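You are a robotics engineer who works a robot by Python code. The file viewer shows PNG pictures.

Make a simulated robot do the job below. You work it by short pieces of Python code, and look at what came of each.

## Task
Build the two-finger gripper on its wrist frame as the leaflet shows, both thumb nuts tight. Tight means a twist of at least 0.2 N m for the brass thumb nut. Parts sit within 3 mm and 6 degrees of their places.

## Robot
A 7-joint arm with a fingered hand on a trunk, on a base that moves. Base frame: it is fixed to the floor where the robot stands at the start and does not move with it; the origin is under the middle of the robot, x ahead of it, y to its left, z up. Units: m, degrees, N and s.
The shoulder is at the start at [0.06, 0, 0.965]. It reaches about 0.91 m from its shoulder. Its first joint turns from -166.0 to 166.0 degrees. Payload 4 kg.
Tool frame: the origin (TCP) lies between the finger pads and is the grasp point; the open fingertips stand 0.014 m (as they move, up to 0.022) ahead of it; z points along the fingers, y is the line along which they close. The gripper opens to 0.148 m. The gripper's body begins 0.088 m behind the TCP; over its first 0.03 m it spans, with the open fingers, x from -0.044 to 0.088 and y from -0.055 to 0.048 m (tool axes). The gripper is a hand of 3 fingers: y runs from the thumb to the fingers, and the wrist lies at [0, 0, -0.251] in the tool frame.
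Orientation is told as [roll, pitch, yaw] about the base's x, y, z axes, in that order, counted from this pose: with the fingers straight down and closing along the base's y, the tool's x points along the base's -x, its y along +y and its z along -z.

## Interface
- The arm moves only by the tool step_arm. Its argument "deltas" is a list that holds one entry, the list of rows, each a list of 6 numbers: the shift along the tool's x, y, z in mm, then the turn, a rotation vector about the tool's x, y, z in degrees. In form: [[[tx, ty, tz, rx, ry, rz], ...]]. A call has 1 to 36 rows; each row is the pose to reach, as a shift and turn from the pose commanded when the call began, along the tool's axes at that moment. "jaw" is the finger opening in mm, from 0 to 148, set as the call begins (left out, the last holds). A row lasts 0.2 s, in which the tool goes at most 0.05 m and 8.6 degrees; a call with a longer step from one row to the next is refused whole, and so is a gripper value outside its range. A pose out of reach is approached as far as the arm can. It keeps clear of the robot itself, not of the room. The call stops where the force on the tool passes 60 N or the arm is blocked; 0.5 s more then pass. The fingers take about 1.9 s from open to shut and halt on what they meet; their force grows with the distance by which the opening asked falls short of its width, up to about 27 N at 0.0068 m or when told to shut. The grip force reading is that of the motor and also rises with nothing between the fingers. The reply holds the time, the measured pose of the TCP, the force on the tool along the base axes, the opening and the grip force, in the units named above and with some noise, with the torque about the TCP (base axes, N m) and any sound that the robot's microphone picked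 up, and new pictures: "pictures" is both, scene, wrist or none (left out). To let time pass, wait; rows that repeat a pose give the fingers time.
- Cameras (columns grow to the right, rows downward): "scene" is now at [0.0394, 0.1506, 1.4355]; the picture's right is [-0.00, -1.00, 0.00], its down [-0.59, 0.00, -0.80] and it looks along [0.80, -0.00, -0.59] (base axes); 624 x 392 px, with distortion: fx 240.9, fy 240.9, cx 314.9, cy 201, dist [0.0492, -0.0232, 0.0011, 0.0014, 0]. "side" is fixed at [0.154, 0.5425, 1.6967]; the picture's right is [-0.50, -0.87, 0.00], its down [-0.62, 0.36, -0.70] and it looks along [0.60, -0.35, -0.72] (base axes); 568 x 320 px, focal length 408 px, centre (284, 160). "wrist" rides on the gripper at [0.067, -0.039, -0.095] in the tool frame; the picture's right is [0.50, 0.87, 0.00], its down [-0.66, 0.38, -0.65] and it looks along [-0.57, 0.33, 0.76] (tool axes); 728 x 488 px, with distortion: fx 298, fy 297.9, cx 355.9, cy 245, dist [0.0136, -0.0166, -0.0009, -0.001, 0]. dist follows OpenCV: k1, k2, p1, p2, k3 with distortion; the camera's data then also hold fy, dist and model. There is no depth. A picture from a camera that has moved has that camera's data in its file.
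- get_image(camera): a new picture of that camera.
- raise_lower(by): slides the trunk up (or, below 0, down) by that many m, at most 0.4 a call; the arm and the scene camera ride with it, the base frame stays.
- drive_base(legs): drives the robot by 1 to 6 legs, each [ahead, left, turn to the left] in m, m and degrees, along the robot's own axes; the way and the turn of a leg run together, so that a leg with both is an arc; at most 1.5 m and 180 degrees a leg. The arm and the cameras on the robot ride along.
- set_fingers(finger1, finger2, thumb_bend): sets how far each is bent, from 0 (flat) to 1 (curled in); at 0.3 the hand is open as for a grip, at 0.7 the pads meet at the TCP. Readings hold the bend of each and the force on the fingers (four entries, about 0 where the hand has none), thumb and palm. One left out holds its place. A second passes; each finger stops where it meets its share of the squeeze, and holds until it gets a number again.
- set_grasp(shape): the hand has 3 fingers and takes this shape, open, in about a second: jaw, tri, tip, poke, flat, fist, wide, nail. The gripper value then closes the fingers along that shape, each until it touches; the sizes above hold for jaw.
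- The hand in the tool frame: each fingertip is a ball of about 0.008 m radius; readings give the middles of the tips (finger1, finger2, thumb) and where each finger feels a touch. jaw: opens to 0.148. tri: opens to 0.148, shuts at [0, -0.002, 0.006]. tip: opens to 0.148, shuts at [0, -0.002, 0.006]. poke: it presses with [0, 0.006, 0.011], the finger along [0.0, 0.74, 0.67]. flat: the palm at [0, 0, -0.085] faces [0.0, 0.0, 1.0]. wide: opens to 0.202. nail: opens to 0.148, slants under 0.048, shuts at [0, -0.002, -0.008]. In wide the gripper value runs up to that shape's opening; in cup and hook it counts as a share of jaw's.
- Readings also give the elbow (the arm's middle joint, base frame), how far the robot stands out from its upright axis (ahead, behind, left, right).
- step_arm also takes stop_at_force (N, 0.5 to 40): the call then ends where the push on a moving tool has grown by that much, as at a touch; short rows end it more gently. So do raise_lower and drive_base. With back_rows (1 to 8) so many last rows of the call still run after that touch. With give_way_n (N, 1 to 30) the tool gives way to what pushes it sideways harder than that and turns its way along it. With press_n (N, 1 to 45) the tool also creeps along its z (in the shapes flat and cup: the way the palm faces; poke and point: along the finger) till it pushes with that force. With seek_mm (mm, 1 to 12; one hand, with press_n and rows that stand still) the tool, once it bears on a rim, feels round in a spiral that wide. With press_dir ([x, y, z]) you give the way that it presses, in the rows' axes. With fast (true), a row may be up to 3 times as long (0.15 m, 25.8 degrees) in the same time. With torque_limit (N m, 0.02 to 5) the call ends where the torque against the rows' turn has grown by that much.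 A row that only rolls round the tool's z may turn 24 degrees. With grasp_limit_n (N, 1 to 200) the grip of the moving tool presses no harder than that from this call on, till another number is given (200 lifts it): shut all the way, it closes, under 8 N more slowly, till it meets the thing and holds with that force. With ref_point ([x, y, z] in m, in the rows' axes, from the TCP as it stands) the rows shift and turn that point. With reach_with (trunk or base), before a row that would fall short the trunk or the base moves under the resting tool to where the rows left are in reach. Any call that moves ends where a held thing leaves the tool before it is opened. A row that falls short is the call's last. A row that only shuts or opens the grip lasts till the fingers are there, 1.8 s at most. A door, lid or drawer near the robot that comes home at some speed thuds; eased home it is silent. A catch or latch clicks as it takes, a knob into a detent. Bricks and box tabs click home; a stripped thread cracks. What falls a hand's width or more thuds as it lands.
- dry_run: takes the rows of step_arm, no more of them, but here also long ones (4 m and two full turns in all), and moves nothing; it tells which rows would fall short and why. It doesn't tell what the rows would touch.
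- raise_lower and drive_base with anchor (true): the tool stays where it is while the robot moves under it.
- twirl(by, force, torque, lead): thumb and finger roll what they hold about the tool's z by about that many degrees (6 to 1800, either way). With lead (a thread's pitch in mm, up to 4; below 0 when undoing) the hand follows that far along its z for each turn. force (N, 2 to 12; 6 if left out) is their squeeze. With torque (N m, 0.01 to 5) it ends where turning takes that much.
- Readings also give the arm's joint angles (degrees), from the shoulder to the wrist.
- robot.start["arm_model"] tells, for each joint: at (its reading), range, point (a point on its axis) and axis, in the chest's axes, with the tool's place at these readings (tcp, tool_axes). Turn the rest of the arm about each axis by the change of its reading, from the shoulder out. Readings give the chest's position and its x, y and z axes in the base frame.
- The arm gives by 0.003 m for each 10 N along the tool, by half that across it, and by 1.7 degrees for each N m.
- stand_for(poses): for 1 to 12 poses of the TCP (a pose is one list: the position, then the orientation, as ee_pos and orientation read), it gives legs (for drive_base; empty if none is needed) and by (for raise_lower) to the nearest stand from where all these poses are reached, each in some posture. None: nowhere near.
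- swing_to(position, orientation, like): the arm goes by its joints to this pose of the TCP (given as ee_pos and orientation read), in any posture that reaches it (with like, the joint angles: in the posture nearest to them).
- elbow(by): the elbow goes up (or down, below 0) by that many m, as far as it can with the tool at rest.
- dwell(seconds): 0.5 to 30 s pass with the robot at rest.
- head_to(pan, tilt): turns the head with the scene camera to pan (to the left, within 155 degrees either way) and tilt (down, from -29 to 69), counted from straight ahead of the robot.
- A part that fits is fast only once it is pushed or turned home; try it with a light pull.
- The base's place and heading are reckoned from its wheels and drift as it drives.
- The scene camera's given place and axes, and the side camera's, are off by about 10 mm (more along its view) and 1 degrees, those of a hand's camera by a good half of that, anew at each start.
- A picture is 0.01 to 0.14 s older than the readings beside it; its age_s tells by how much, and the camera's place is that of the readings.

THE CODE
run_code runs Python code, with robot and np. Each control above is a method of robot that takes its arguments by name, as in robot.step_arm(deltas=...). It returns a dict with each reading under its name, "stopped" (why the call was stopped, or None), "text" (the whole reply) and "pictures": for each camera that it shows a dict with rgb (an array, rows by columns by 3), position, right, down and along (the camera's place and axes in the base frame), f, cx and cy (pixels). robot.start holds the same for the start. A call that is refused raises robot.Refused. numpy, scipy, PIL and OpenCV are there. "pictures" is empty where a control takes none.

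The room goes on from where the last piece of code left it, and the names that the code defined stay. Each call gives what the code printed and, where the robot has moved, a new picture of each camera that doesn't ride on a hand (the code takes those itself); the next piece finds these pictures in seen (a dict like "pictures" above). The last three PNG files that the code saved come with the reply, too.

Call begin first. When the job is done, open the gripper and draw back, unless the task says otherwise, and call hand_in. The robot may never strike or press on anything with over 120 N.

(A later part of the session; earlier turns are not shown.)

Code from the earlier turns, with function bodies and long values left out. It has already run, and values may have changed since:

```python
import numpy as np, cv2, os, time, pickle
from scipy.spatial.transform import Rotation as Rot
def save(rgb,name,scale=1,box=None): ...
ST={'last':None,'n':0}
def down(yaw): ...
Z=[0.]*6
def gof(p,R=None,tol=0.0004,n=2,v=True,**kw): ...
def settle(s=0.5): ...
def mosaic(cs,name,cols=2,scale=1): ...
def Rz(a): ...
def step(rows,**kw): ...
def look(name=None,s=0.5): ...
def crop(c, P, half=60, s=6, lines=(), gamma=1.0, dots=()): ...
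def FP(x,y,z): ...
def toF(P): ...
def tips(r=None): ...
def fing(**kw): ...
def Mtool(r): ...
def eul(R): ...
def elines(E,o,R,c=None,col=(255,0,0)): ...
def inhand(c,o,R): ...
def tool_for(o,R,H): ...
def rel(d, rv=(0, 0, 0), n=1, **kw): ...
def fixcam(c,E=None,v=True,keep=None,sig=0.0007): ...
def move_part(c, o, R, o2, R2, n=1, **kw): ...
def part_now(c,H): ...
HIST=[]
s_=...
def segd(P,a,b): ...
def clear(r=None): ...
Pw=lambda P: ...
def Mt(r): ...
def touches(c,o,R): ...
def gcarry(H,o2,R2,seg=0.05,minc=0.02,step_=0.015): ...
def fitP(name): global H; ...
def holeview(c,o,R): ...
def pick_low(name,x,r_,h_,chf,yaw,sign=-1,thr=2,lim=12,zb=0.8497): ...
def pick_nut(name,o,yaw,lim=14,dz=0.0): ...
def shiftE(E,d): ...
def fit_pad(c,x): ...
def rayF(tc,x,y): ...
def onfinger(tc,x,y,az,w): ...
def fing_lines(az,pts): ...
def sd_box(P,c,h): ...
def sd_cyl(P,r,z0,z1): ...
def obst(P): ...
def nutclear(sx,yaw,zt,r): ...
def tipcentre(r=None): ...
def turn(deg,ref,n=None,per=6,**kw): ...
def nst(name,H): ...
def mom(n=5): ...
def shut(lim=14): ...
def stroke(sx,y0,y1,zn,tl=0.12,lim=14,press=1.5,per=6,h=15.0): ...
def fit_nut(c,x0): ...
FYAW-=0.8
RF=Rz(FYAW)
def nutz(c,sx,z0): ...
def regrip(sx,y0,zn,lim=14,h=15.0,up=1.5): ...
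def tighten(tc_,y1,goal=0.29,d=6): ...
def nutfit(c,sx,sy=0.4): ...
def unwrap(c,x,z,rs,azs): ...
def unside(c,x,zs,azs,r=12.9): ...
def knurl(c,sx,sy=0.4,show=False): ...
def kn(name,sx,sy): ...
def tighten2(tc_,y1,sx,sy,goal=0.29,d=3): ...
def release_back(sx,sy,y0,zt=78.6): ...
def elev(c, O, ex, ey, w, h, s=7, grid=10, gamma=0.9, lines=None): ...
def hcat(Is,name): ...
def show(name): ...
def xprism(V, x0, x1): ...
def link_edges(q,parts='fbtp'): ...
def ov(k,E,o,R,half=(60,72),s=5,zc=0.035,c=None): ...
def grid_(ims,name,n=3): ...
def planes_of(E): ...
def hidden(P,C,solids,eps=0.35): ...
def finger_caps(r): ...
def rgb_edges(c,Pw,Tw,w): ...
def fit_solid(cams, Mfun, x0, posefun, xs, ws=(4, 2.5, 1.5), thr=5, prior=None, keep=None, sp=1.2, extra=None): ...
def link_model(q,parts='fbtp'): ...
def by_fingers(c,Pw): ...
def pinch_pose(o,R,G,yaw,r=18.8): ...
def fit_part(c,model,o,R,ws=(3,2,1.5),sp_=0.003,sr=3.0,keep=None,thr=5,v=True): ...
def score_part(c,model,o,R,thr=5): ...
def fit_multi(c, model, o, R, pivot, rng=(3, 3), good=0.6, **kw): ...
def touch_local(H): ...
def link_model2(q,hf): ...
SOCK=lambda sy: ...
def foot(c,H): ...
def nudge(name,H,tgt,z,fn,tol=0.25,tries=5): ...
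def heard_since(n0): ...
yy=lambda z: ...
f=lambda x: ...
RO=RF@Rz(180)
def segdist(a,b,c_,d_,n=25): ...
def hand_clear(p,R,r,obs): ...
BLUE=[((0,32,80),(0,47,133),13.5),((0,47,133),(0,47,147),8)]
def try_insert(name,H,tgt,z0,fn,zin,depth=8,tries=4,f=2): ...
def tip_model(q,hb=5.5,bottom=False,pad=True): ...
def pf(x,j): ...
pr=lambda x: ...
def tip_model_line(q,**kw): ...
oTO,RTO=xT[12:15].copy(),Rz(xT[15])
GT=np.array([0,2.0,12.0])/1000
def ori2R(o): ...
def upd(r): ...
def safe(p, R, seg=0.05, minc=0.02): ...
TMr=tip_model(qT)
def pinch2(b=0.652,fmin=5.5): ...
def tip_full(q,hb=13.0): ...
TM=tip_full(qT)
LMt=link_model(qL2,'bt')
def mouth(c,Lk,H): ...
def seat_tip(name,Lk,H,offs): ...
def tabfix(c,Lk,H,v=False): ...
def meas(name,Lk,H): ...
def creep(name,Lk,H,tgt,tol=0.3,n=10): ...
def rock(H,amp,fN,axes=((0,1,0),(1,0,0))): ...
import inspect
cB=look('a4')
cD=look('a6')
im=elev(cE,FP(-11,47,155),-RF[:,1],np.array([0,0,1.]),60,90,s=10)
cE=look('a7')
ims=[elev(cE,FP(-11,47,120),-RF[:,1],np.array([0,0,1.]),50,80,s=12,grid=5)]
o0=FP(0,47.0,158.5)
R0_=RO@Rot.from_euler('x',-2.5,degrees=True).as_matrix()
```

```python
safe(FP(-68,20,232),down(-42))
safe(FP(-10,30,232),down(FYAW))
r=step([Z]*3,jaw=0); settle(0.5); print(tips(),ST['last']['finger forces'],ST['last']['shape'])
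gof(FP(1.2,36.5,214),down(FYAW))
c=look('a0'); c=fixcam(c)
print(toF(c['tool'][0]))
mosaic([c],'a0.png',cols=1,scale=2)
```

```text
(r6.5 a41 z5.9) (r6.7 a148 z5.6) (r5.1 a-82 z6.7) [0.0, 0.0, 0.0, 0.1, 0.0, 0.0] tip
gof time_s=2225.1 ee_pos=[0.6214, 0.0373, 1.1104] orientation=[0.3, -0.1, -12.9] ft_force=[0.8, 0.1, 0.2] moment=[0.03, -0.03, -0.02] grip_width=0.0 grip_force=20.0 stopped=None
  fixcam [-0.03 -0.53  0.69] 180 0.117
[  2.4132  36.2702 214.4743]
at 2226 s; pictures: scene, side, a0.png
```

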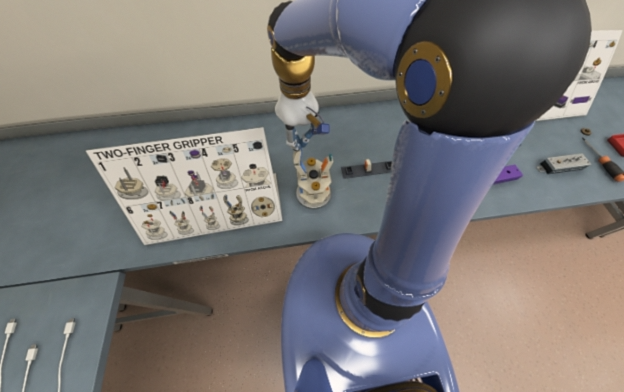

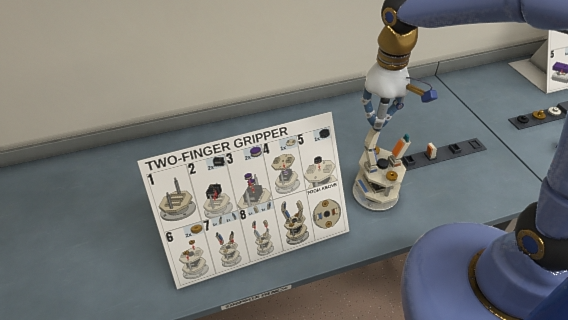

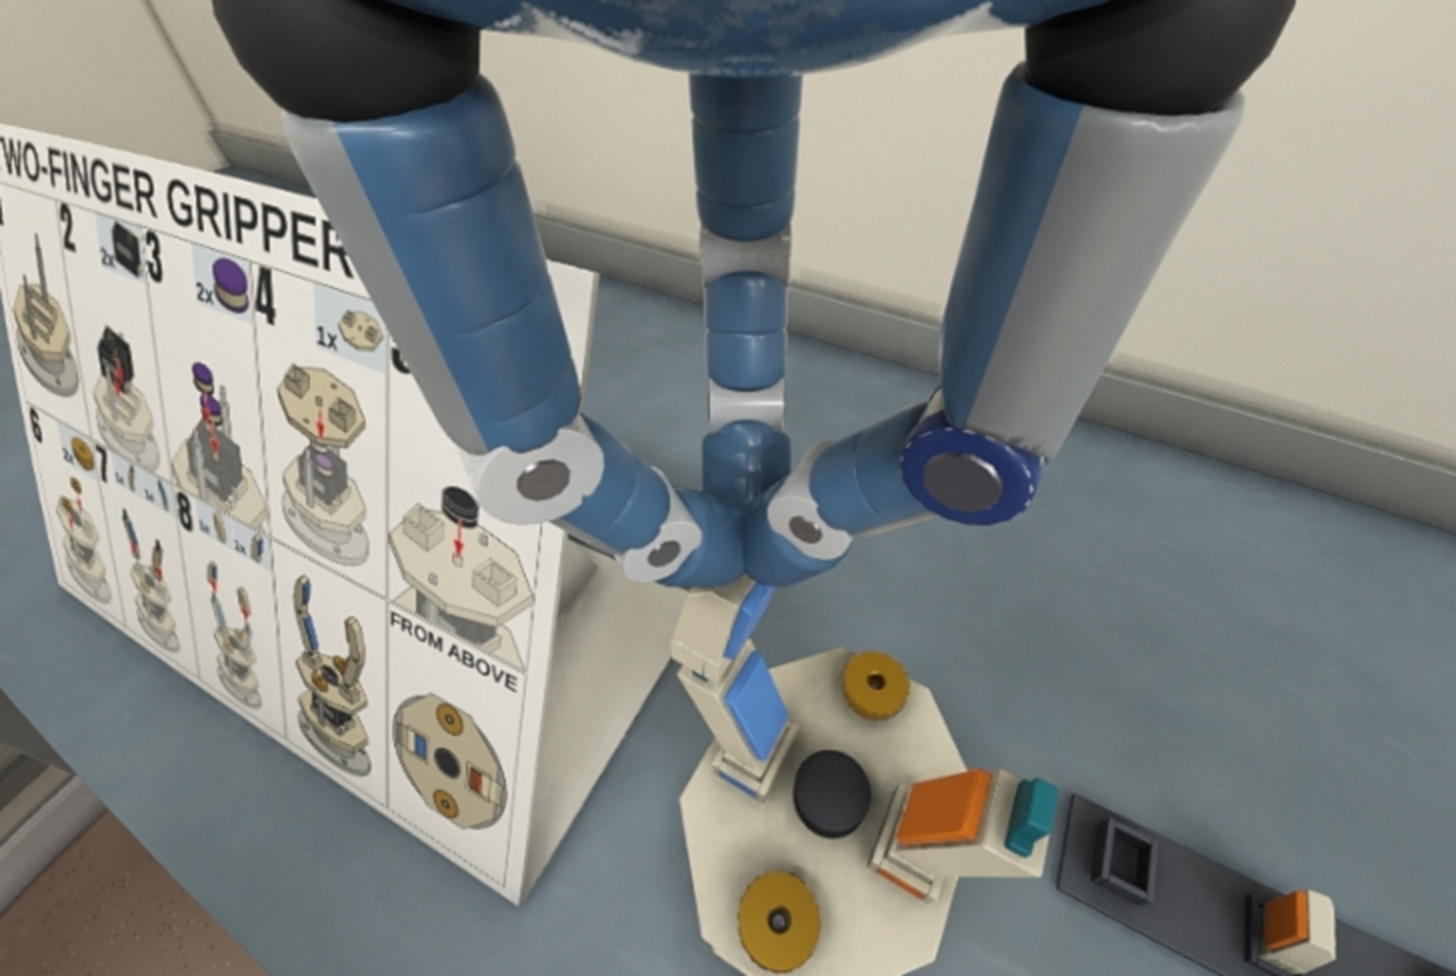

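```python
def jview(c,P=None,half=45,s=7):
    return crop(c,FP(0,42,160) if P is None else P,half=half,scale=s)[0] if False else crop(c,FP(0,42,160) if P is None else P,half,s)[0]
def rep(tag,c=None):
    c=fixcam(look('pp'),v=False) if c is None else c
    L=ST['last']; print(tag,toF(np.array(L['ee_pos'])).round(1),toF(c['tool'][0]).round(1),(RF.T@np.array(L['mean force'])).round(1),tips(),L['finger forces']); return c
n0=len(HIST)
r=rel([0,0,-14],n=10,stop_at_force=2); print(r['stopped'])
c1=rep('touch')
step([Z]*7,press_n=4); c2=rep('4N')
step([Z]*7,press_n=7); c3=rep('7N')
save(np.hstack([np.array(jview(c,None,45,5)) for c in (c1,c2,c3)]),'a1.png')
```

```text
stopped in row 7: the force on the tool changed by as much as was asked; the commanded pose now lies on the row's line, as far along as the tool got
touch [  1.3  35.1 207.2] [  2.4  35.4 207.7] [-0.3 -0.2  1. ] (r6.1 a44 z5.4) (r6.7 a148 z5.6) (r5.1 a-82 z6.7) [0.0, 0.0, 0.0, 0.0, 0.0, 0.0]
4N [  1.6  35.2 206.8] [  2.6  35.3 207.3] [0.  0.1 3. ] (r6.1 a44 z5.4) (r6.7 a148 z5.6) (r5.1 a-82 z6.7) [0.0, 0.0, 0.0, 0.1, 0.1, 0.0]
7N [  2.3  36.  207.3] [  2.6  35.8 206.8] [-0.1 -0.5  5.8] (r6.1 a44 z5.4) (r6.9 a150 z6.0) (r5.1 a-82 z6.7) [0.0, 0.0, 0.0, 0.1, 0.0, 0.1]
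at 2233 s; pictures: scene, side, a1.png
```

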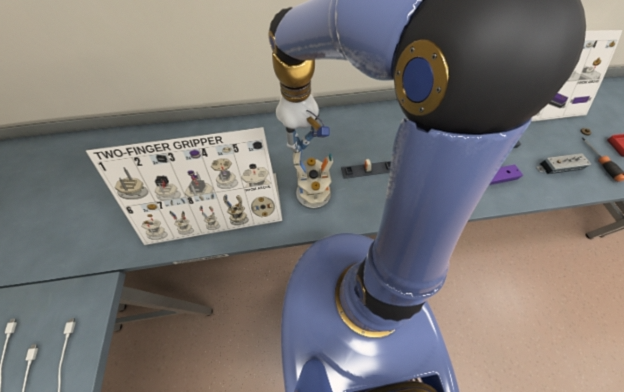

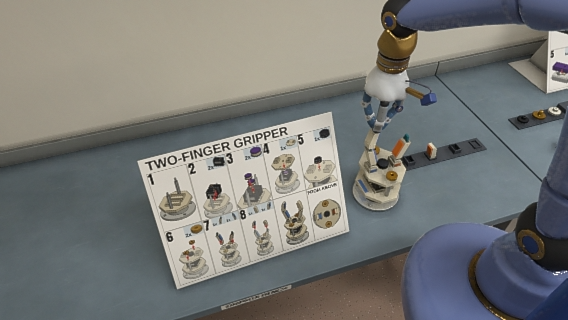

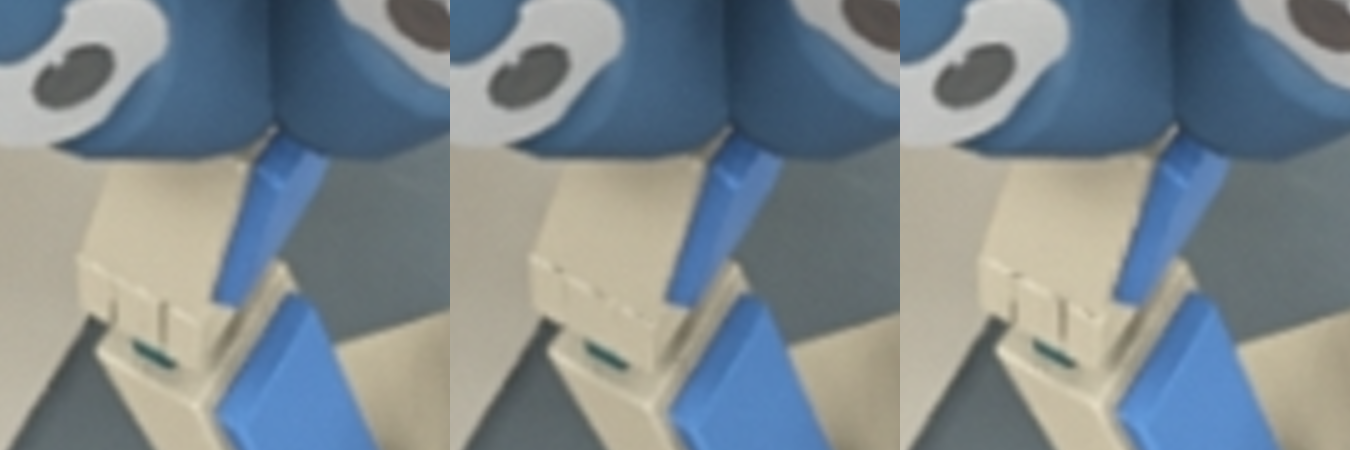

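```python
cs=[]
for fN in (10,13):
    step([Z]*7,press_n=fN); cs.append(rep(f'{fN}N'))
    if heard_since(n0): break
save(np.hstack([np.array(jview(c,None,45,5)) for c in cs]),'a1.png')
print(ST['last']['touch'],ST['last']['moment'])
```

```text
10N [  1.8  35.5 205.2] [  2.3  35.2 206.1] [ 0.  -1.   9.7] (r6.1 a44 z5.4) (r6.9 a150 z6.0) (r5.1 a-82 z6.7) [0.0, 0.0, 0.0, 0.1, 0.0, 0.0]
   >> 2236.4 ['heard: snap']
13N [  1.4  35.1 202.2] [  2.1  35.  202.5] [-0.7 -1.3 10.5] (r6.1 a44 z5.4) (r6.9 a150 z6.0) (r5.1 a-82 z6.7) [0.1, 0.0, 0.1, 0.1, 0.0, 0.0]
Traceback (most recent call last):
  File "code223", line 6, in <module>
    print(ST['last']['touch'],ST['last']['moment'])
          ~~~~~~~~~~^^^^^^^^^
KeyError: 'touch'
at 2237 s; pictures: scene, side, a1.png
```

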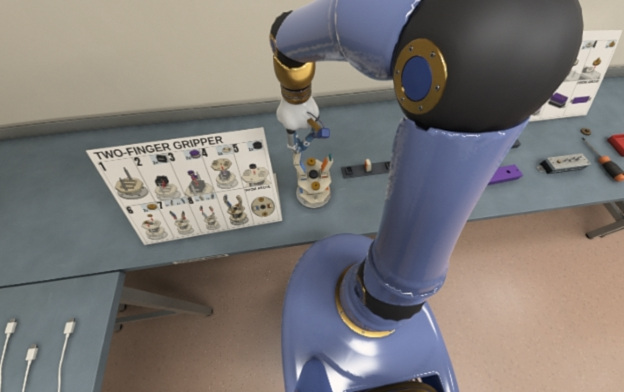

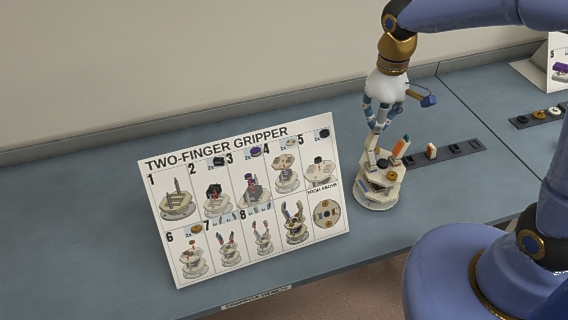

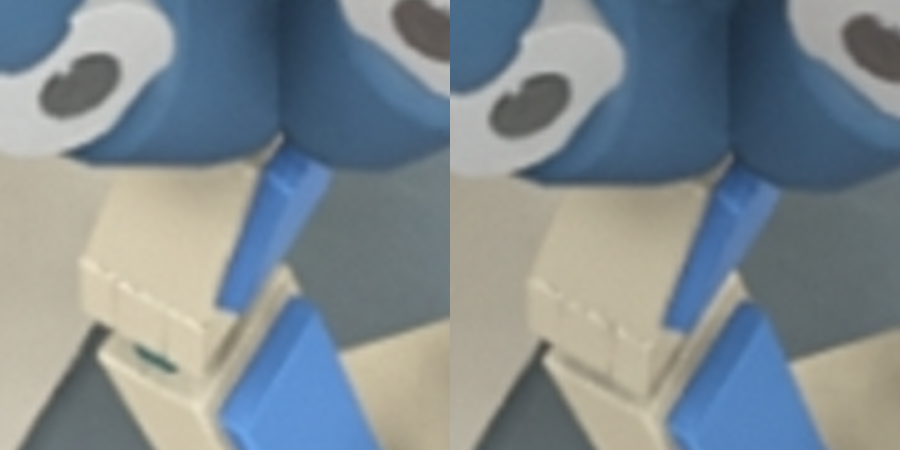

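```python
step([Z]*7,press_n=12); rep('12N')
step([Z]*7,press_n=2); rep('2N')
rel([0,0,28],n=4)
fing(finger1=0.56,thumb_bend=0.56,finger2=0.56)
safe(FP(-68,20,230),down(-42))
safe(FP(-68,20,180),down(-42))
cE=look('a7')
ims=[elev(cE,FP(-11,47,120),-RF[:,1],np.array([0,0,1.]),50,80,s=12,grid=5)]
hcat(ims,'a2.png')
o,R=fit_part(cE,TM,FP(0,47.2,152.6),RO)[:2]
print(toF(o).round(2),Rot.from_matrix(RO.T@R).as_euler('xyz',degrees=True).round(1))
```

```text
12N [  1.5  35.6 201.8] [  2.4  35.5 202.1] [-1.7 -1.3 13.6] (r6.1 a44 z5.4) (r6.9 a150 z6.0) (r5.1 a-82 z6.7) [0.0, 0.0, 0.0, 0.0, 0.0, 0.0]
2N [  1.7  35.6 202.7] [  2.4  35.5 203. ] [-0.6 -0.1  3.1] (r6.1 a44 z5.4) (r6.9 a150 z6.0) (r5.1 a-82 z6.7) [0.0, 0.0, 0.1, 0.1, 0.0, 0.1]
{'finger1': 0.56, 'thumb_bend': 0.56, 'finger2': 0.56} [0.62, 0.6, 0.56] (r24.0 a30 z5.7) (r27.7 a149 z4.8) (r33.5 a-89 z6.1) [0.0, 0.0, 0.0, 0.0, 0.1, 0.1] 0.0354 0.2 None
  fit d [ 0.92 -0.37 -1.53] [2.89 0.56 0.66] 78 93 0.095 sd [0.71 0.19 0.64 0.36 0.58 0.93]
[  0.98  47.04 151.07] [-2.7 -1.2  0.7]
at 2247 s; pictures: scene, side, a2.png
```

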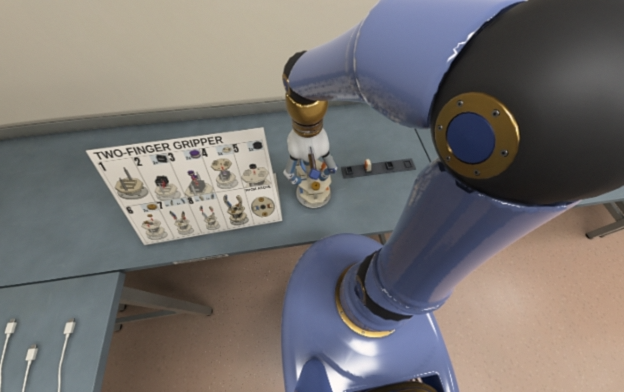

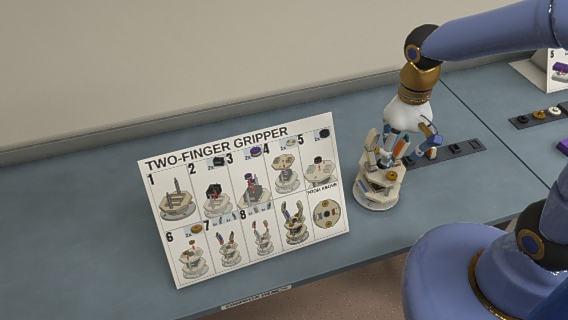

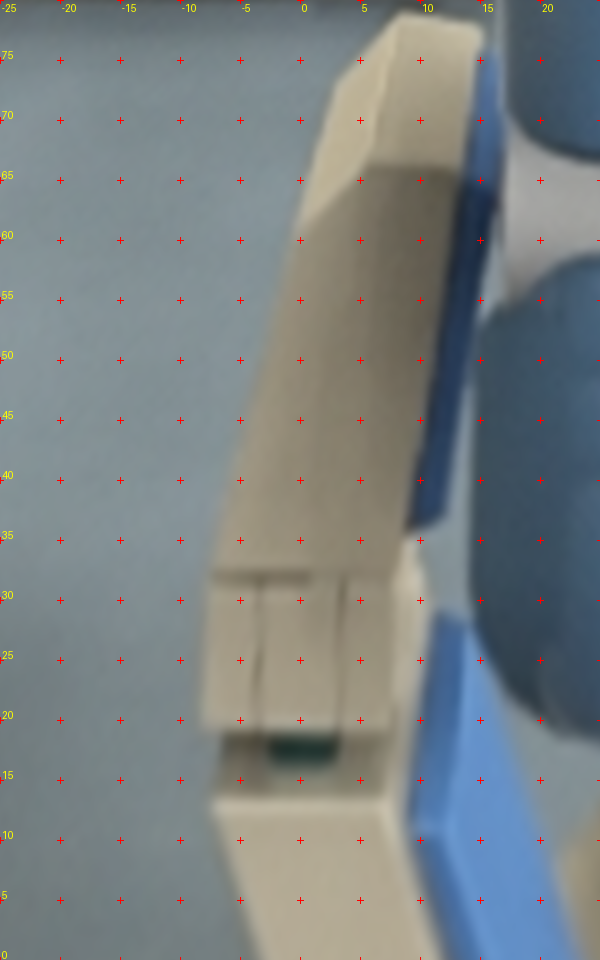

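```python
print(oTO,toF(oTO),eul(RTO))
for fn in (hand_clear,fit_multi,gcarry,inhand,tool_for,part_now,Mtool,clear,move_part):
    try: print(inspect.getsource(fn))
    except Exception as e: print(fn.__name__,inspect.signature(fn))
p,R=pinch_pose(oTO,RTO,GT,48.7,r=21); print(p,toF(p))
print(np.array(BLUE).shape, np.array(BLUE).min(0),np.array(BLUE).max(0))
```

```text
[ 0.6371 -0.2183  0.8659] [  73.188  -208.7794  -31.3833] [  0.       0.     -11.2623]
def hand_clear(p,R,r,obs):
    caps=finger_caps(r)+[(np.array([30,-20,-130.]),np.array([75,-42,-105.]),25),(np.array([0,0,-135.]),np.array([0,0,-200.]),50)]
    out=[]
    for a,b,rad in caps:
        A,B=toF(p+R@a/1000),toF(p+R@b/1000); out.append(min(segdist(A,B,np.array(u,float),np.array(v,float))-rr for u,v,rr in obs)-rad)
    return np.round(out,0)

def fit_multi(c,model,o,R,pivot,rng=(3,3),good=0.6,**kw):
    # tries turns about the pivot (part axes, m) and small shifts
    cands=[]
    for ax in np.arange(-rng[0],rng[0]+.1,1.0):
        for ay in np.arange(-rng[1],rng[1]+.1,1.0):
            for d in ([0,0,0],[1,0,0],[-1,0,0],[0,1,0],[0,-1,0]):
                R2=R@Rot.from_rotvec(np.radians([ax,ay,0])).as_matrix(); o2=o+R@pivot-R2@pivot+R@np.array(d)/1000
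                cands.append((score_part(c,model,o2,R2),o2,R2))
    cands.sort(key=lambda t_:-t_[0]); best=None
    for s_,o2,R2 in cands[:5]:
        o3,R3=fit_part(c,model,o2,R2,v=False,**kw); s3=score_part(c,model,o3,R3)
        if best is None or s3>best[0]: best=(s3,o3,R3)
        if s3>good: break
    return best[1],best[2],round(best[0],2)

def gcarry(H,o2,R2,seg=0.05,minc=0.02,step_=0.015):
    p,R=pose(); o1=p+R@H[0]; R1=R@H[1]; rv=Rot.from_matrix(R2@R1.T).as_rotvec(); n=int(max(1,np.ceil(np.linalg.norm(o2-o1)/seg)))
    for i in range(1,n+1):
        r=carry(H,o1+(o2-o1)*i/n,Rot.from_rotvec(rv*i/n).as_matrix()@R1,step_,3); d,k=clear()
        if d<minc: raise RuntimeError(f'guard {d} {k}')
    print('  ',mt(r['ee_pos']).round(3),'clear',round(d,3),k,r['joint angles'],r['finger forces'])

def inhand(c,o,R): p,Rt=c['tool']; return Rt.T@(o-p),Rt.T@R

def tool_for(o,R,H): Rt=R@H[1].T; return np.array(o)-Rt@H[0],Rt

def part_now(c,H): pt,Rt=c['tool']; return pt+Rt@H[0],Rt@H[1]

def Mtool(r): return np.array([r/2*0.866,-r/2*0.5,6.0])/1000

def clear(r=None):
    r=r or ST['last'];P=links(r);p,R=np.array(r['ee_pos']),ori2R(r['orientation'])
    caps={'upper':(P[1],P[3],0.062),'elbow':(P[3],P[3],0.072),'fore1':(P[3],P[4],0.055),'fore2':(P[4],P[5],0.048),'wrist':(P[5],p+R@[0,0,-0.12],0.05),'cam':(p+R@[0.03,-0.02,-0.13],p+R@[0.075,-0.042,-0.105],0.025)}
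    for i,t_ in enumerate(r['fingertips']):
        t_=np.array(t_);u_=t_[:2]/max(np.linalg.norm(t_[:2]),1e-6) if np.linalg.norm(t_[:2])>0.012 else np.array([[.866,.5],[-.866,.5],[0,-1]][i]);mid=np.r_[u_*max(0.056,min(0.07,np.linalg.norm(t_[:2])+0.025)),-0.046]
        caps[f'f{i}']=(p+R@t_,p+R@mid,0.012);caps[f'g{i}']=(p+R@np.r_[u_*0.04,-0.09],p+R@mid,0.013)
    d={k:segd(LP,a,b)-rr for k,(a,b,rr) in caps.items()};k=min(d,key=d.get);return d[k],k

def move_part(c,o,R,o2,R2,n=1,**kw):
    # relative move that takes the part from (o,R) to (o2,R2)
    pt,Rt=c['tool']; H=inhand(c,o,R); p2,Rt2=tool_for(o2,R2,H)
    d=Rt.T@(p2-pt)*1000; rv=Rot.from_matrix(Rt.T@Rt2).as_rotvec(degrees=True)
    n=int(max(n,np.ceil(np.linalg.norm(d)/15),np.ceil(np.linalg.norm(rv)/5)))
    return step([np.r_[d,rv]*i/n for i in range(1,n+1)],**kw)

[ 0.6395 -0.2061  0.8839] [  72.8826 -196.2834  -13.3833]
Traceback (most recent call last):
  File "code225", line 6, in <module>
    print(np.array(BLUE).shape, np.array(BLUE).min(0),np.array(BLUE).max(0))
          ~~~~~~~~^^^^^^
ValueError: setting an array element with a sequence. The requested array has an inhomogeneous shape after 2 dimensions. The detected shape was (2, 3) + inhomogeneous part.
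at 2247 s; pictures: none, as the robot has not moved
```

```python
print(BLUE, tips())
safe(FP(-68,20,240),down(-42))
safe(FP(30,-150,240),down(10))
print(ST['last']['joint angles'])
p,R=pinch_pose(oTO,RTO,GT,48.7,r=21)
safe(p+[0,0,0.15],R); print(ST['last']['joint angles'])
safe(p+[0,0,0.05],R); print(ST['last']['joint angles'])
fing(finger1=0.56,thumb_bend=0.56,finger2=0.57)
c=look('a0')
o,R_=fit_part(c,TMr,oTO,RTO)[:2]
print(o,eul(R_))
mosaic([c],'a0.png',cols=1,scale=2)
```

```text
[((0, 32, 80), (0, 47, 133), 13.5), ((0, 47, 133), (0, 47, 147), 8)] (r33.4 a29 z5.5) (r33.0 a149 z6.4) (r34.4 a-90 z6.1)
[11.5, 8.5, -0.4, 104.3, 0.0, 67.1, -122.7]
[19.6, 23.8, 3.7, 102.3, -2.1, 54.2, -164.4]
[23.7, 34.0, 8.4, 107.0, -6.9, 39.5, -160.8]
{'finger1': 0.56, 'thumb_bend': 0.56, 'finger2': 0.57} [0.56, 0.56, 0.55] (r33.4 a29 z5.5) (r33.0 a149 z6.4) (r34.4 a-90 z6.1) [0.0, 0.1, 0.1, 0.0, 0.0, 0.0] 0.0433 0.0 None
  fit d [-1.   -0.89 -2.53] [-3.47  0.51 -0.68] 109 140 0.094 sd [0.19 0.54 0.52 1.26 0.48 0.73]
[ 0.6361 -0.2192  0.8634] [ -3.499   -0.2022 -11.9406]
at 2261 s; pictures: scene, side, a0.png
```

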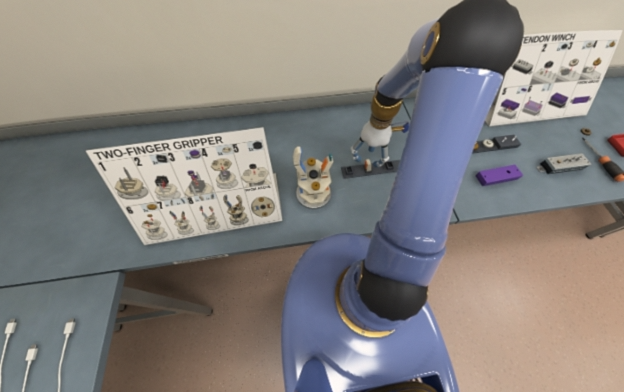

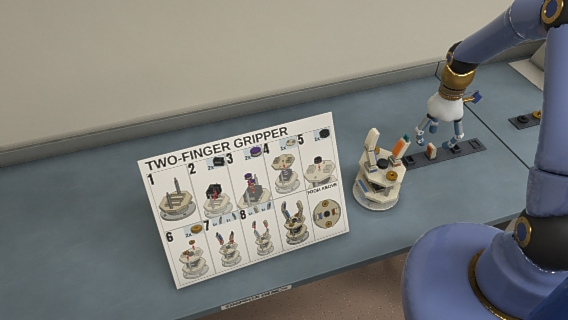

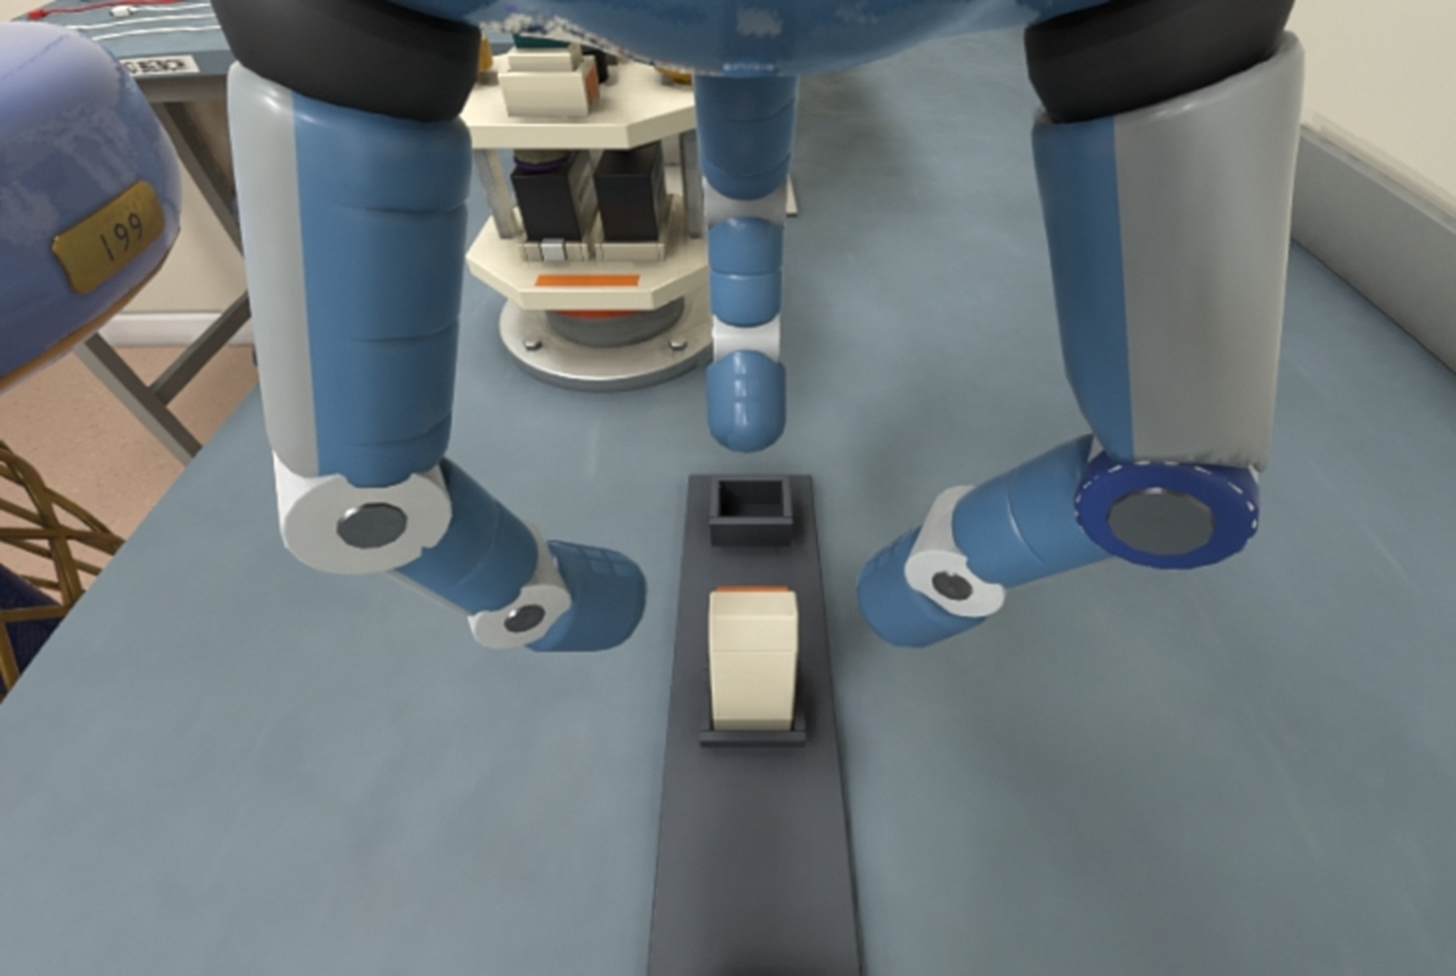

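```python
p,R=pinch_pose(np.array([0.6365,-0.2187,0.8655]),RTO,GT,48.5,r=21)
r=gof(p+[0,0,0.02],R,stop_at_force=3)
r=gof(p,R,stop_at_force=3)
c=look('a0')
o,R_=fit_part(c,TMr,oTO,RTO)[:2]
print(o,eul(R_))
Hh=inhand(c,o,R_); Gt=(Hh[0]+Hh[1]@GT)*1000; print('grip point in tool',Gt.round(1),'want',(Mtool(21)*1000).round(1))
T=np.array(ST['last']['fingertips'])/1; pt,Rt=c['tool']
print('tips in part',((pt+T@Rt.T-o)@R_*1000).round(1))
mosaic([c],'a0.png',cols=1,scale=2)
```

```text
gof time_s=2262.9 ee_pos=[0.6381, -0.2058, 0.903] orientation=[0.1, -0.4, 48.6] ft_force=[-0.6, 1.0, -0.6] moment=[-0.02, 0.01, 0.02] grip_width=0.0433 grip_force=0.2 stopped=None
gof time_s=2265.2 ee_pos=[0.6374, -0.2058, 0.8856] orientation=[0.1, -0.2, 48.6] ft_force=[1.1, -0.2, 0.5] moment=[0.02, 0.0, 0.01] grip_width=0.0433 grip_force=0.0 stopped=None
  fit d [-1.4   0.02 -2.23] [-1.39  0.1  -0.97] 107 125 0.046 sd [0.12 0.27 0.21 0.56 0.28 0.58]
[ 0.6357 -0.2183  0.8637] [ -1.3806  -0.1802 -12.2339]
grip point in tool [ 7.9 -5.7  7.9] want [ 9.1 -5.2  6. ]
tips in part [[-29.5  -5.8  14.3]
 [ -1.9  44.6  14.8]
 [ 29.1  -4.8  13.5]]
at 2266 s; pictures: scene, side, a0.png
```

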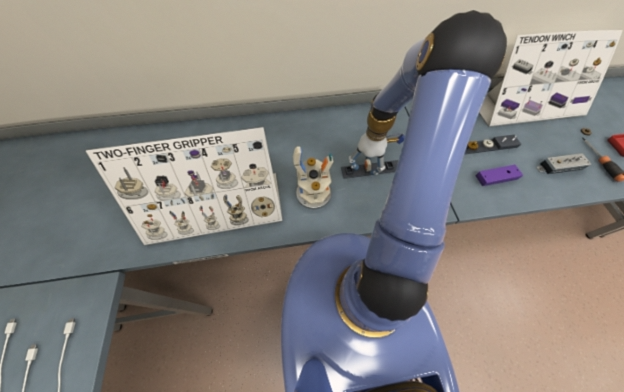

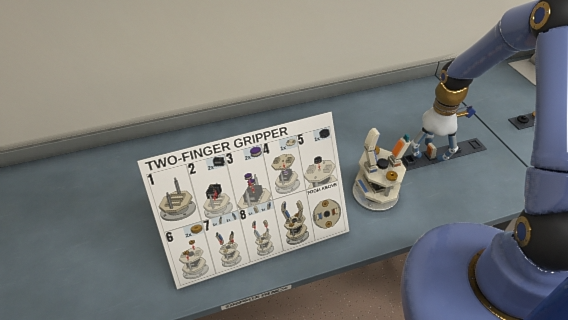

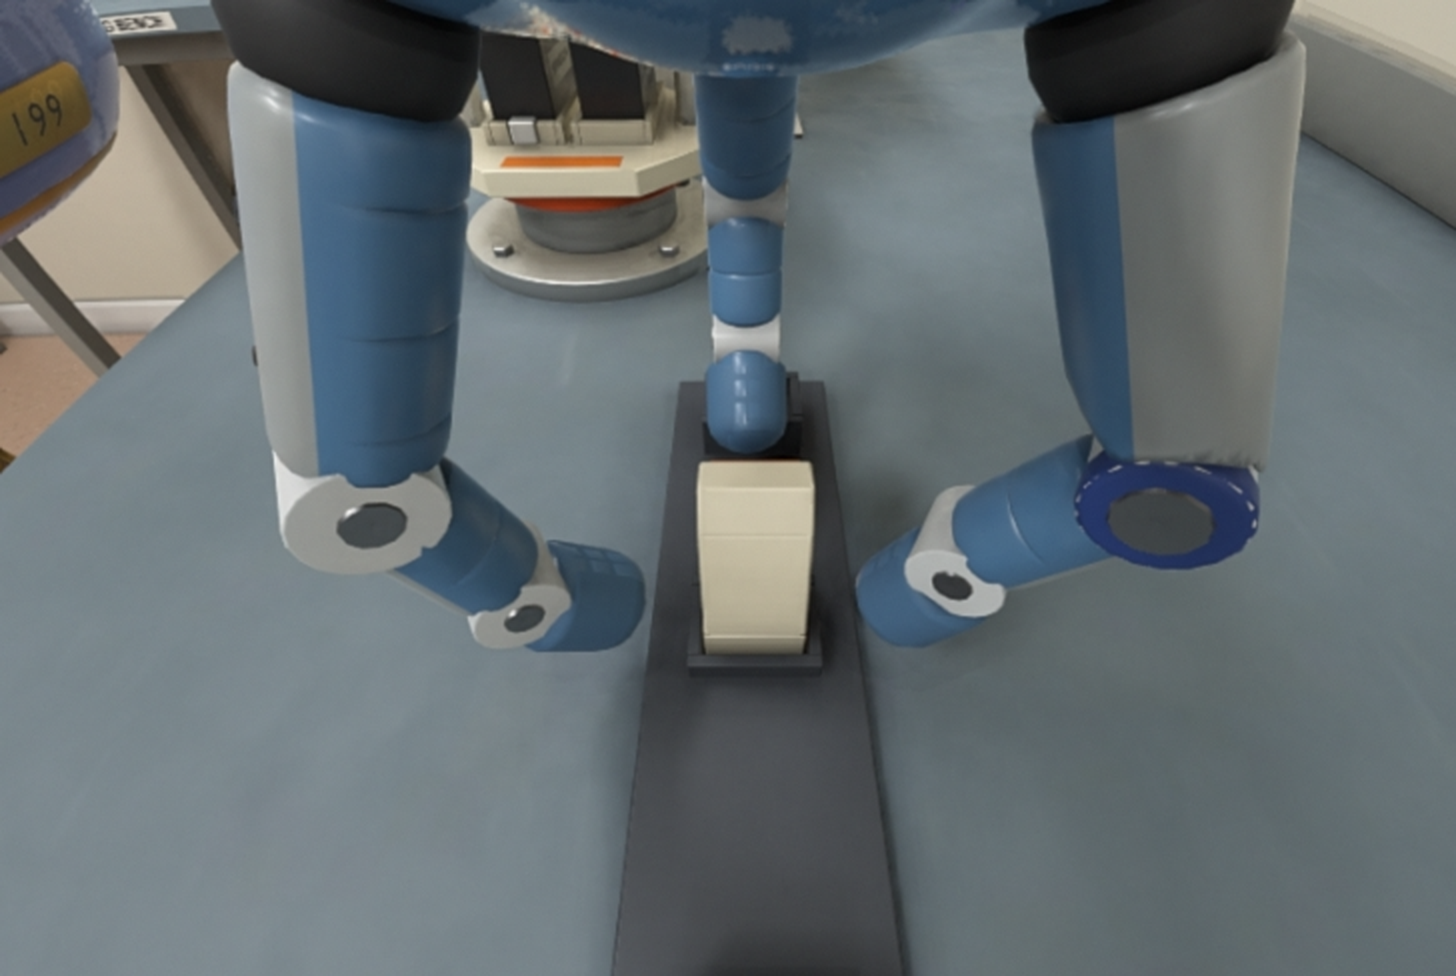

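```python
rel(R_@np.array([0.2,0.8,-1.2]),n=2); settle(0.4)
pinch2(0.651)
c=look('a0')
o,R_,s_=fit_multi(c,TMr,o,R_,GT,(3,3))
print(o,eul(R_),s_)
HO=inhand(c,o,R_)
T=np.array(ST['last']['fingertips']); pt,Rt=c['tool']
print('tips in part',((pt+T@Rt.T-o)@R_*1000).round(1)); print(touch_local(HO),ST['last']['mean force'])
mosaic([c],'a0.png',cols=1,scale=2)
```

```text
Traceback (most recent call last):
  File "code228", line 1, in <module>
    rel(R_@np.array([0.2,0.8,-1.2]),n=2); settle(0.4)
                                          ~~~~~~^^^^^
Refused: 0.4 is not a number from 0.5 to 30
at 2266 s; pictures: scene, side
```

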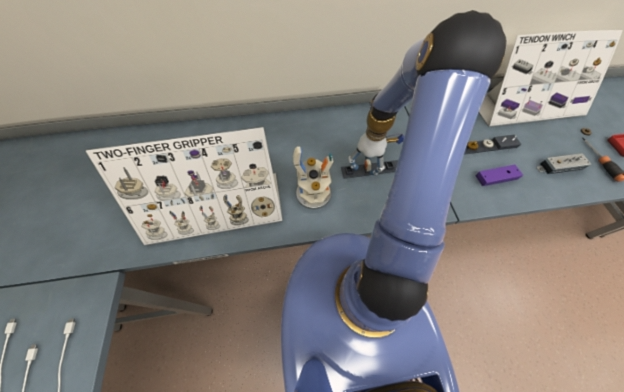

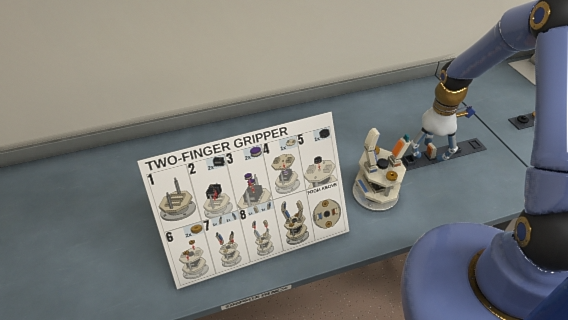

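```python
c=look('a0')
o,R_=fit_part(c,TMr,o,R_)[:2]
T=np.array(ST['last']['fingertips']); pt,Rt=c['tool']
Tp=((pt+T@Rt.T-o)@R_*1000); print('tips in part',Tp.round(1))
if abs(Tp[0,0]+Tp[2,0])/2<1.0:
    pinch2(0.651)
    c=look('a0')
    o,R_,s_=fit_multi(c,TMr,o,R_,GT,(3,3))
    print(o,eul(R_),s_)
    HO=inhand(c,o,R_)
    T=np.array(ST['last']['fingertips']); pt,Rt=c['tool']
    print('tips in part',((pt+T@Rt.T-o)@R_*1000).round(1)); print(touch_local(HO),ST['last']['mean force'])
mosaic([c],'a0.png',cols=1,scale=2)
```

```text
fit d [ 0.67 -0.37  0.8 ] [ 0.39 -0.01  0.25] 99 125 0.084 sd [0.13 0.31 0.26 0.7  0.33 0.8 ]
tips in part [[-29.3  -4.7  14. ]
 [ -1.5  45.7  14.2]
 [ 29.3  -4.   13.3]]
{'finger1': 0.6, 'thumb_bend': 0.6} [0.6, 0.56, 0.6] (r27.7 a32 z6.2) (r33.0 a149 z6.4) (r25.9 a-90 z5.8) [0.0, 0.0, 0.0, 0.0, 0.1, 0.1] 0.0311 0.1 None
{'finger1': 0.622, 'thumb_bend': 0.622} [0.62, 0.56, 0.61] (r23.4 a30 z6.1) (r33.0 a149 z6.4) (r23.0 a-91 z6.0) [0.1, 0.0, 0.0, 0.0, 0.0, 0.1] 0.0255 0.1 None
{'finger1': 0.651, 'thumb_bend': 0.651} [0.63, 0.56, 0.66] (r19.4 a33 z7.6) (r33.0 a149 z6.4) (r17.8 a-93 z7.7) [8.8, 0.0, 0.0, 0.1, 10.4, 0.1] 0.0177 10.1 None
pinch (r19.4 a33 z7.6) (r33.0 a149 z6.4) (r17.8 a-93 z7.7) [9.6, 0.0, 0.0, 0.1, 11.5, 0.0]
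[ 0.6349 -0.2112  0.8635] [ 7.0274  0.835  -9.7006] 0.62
tips in part [[-15.2  -1.5  13.6]
 [  2.9  39.7  10.2]
 [ 17.9  -1.8  14.1]]
[array([-9.8, -0.6, 13.9]), None, array([11.5, -2.5, 14.9])] [1.59, -0.9, 2.26]
at 2271 s; pictures: scene, side, a0.png
```

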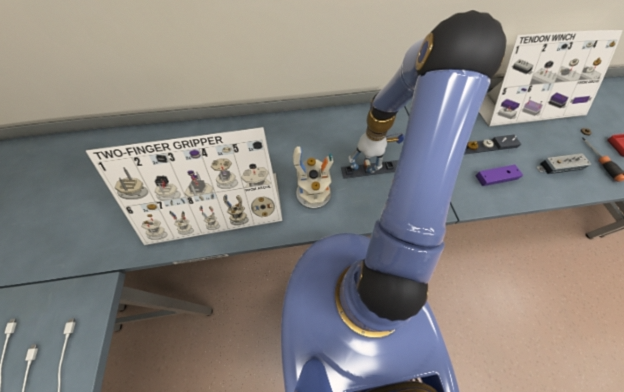

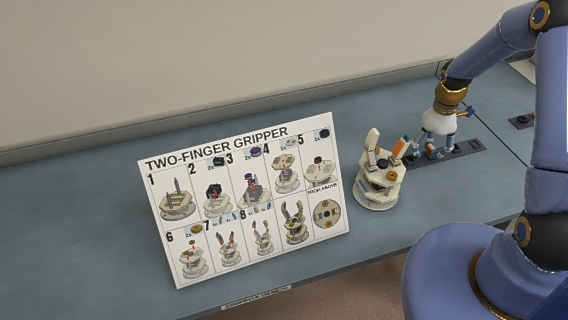

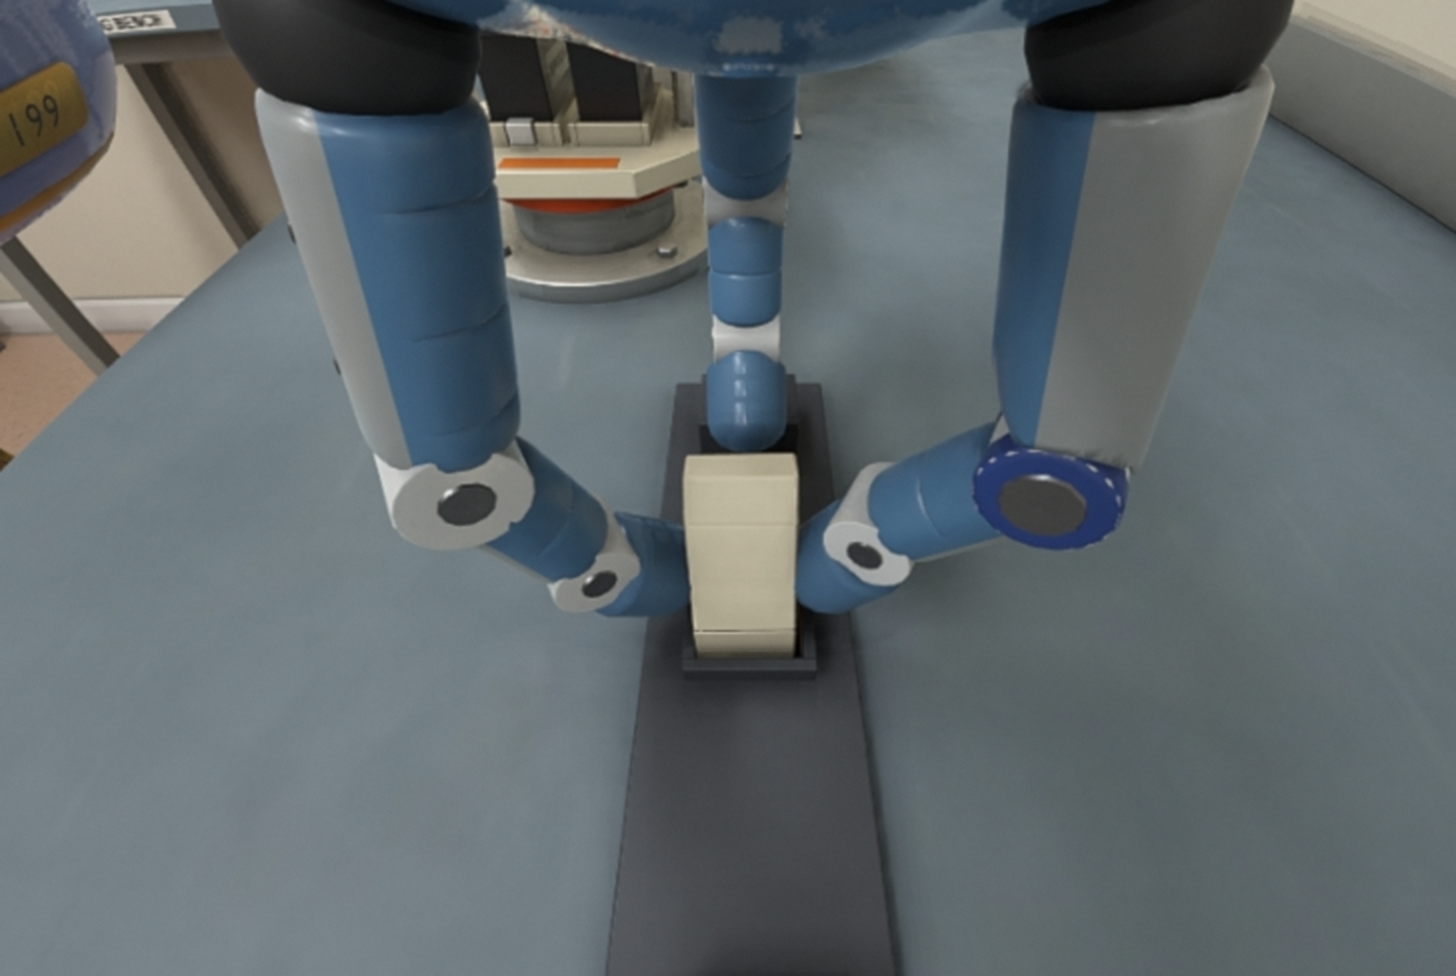

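```python
Hprev=inhand(c,np.array([0.6362,-0.2178,0.8643]),Rz(-11.5))
r=rel([0,0,8],n=4); print(r['ft_force'],r['finger forces'])
r=rel([0,0,22],n=4); print(r['ft_force'],r['finger forces'])
r=rel([0,0,20],n=2); print(r['ft_force'],r['finger forces'])
c=look('a0')
o0,Rr=part_now(c,Hprev)
outs=[]
for ax in (-4,0,4,8):
    R2=Rr@Rot.from_euler('x',ax,degrees=True).as_matrix(); o2=o0+Rr@GT-R2@GT
    o,R_,s_=fit_multi(c,TM,o2,R2,GT,(2,2),good=0.9)
    H=inhand(c,o,R_); print(ax,o,eul(R_),s_,[None if t is None else t for t in touch_local(H)])
    outs.append((s_,o,R_))
s_,o,R_=max(outs,key=lambda t:t[0])
save(np.hstack([np.array(crop(c,o+[0,0,0.01],65,6)[0]),np.array(crop(c,o+[0,0,0.01],65,6,elines(TM[0],o,R_,c))[0])]),'a1.png')
```

```text
[0.2, -0.4, 0.0] [9.9, 0.0, 0.1, 0.0, 9.9, 0.0]
[0.7, 0.1, 0.3] [9.9, 0.0, 0.0, 0.1, 9.9, 0.0]
[-0.1, 0.2, 0.3] [10.0, 0.1, 0.0, 0.0, 9.9, 0.0]
-4 [ 0.6352 -0.2158  0.9122] [ -3.2991  -1.7798 -11.0383] 0.61 [array([-11.3,   2.1,  13.6]), None, array([11.6,  0.7, 13.2])]
0 [ 0.6352 -0.2158  0.9122] [ -3.2805  -1.7777 -11.0439] 0.58 [array([-11.3,   2.1,  13.6]), None, array([11.6,  0.7, 13.2])]
4 [ 0.6352 -0.2158  0.912 ] [ -3.2051  -1.7344 -10.7984] 0.63 [array([-11.2,   2.1,  13.8]), None, array([11.6,  0.6, 13.4])]
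8 [ 0.6353 -0.2156  0.9119] [ -3.7731  -1.8594 -11.067 ] 0.62 [array([-11.2,   1.7,  14. ]), None, array([11.6,  0.4, 13.6])]
at 2274 s; pictures: scene, side, a1.png
```

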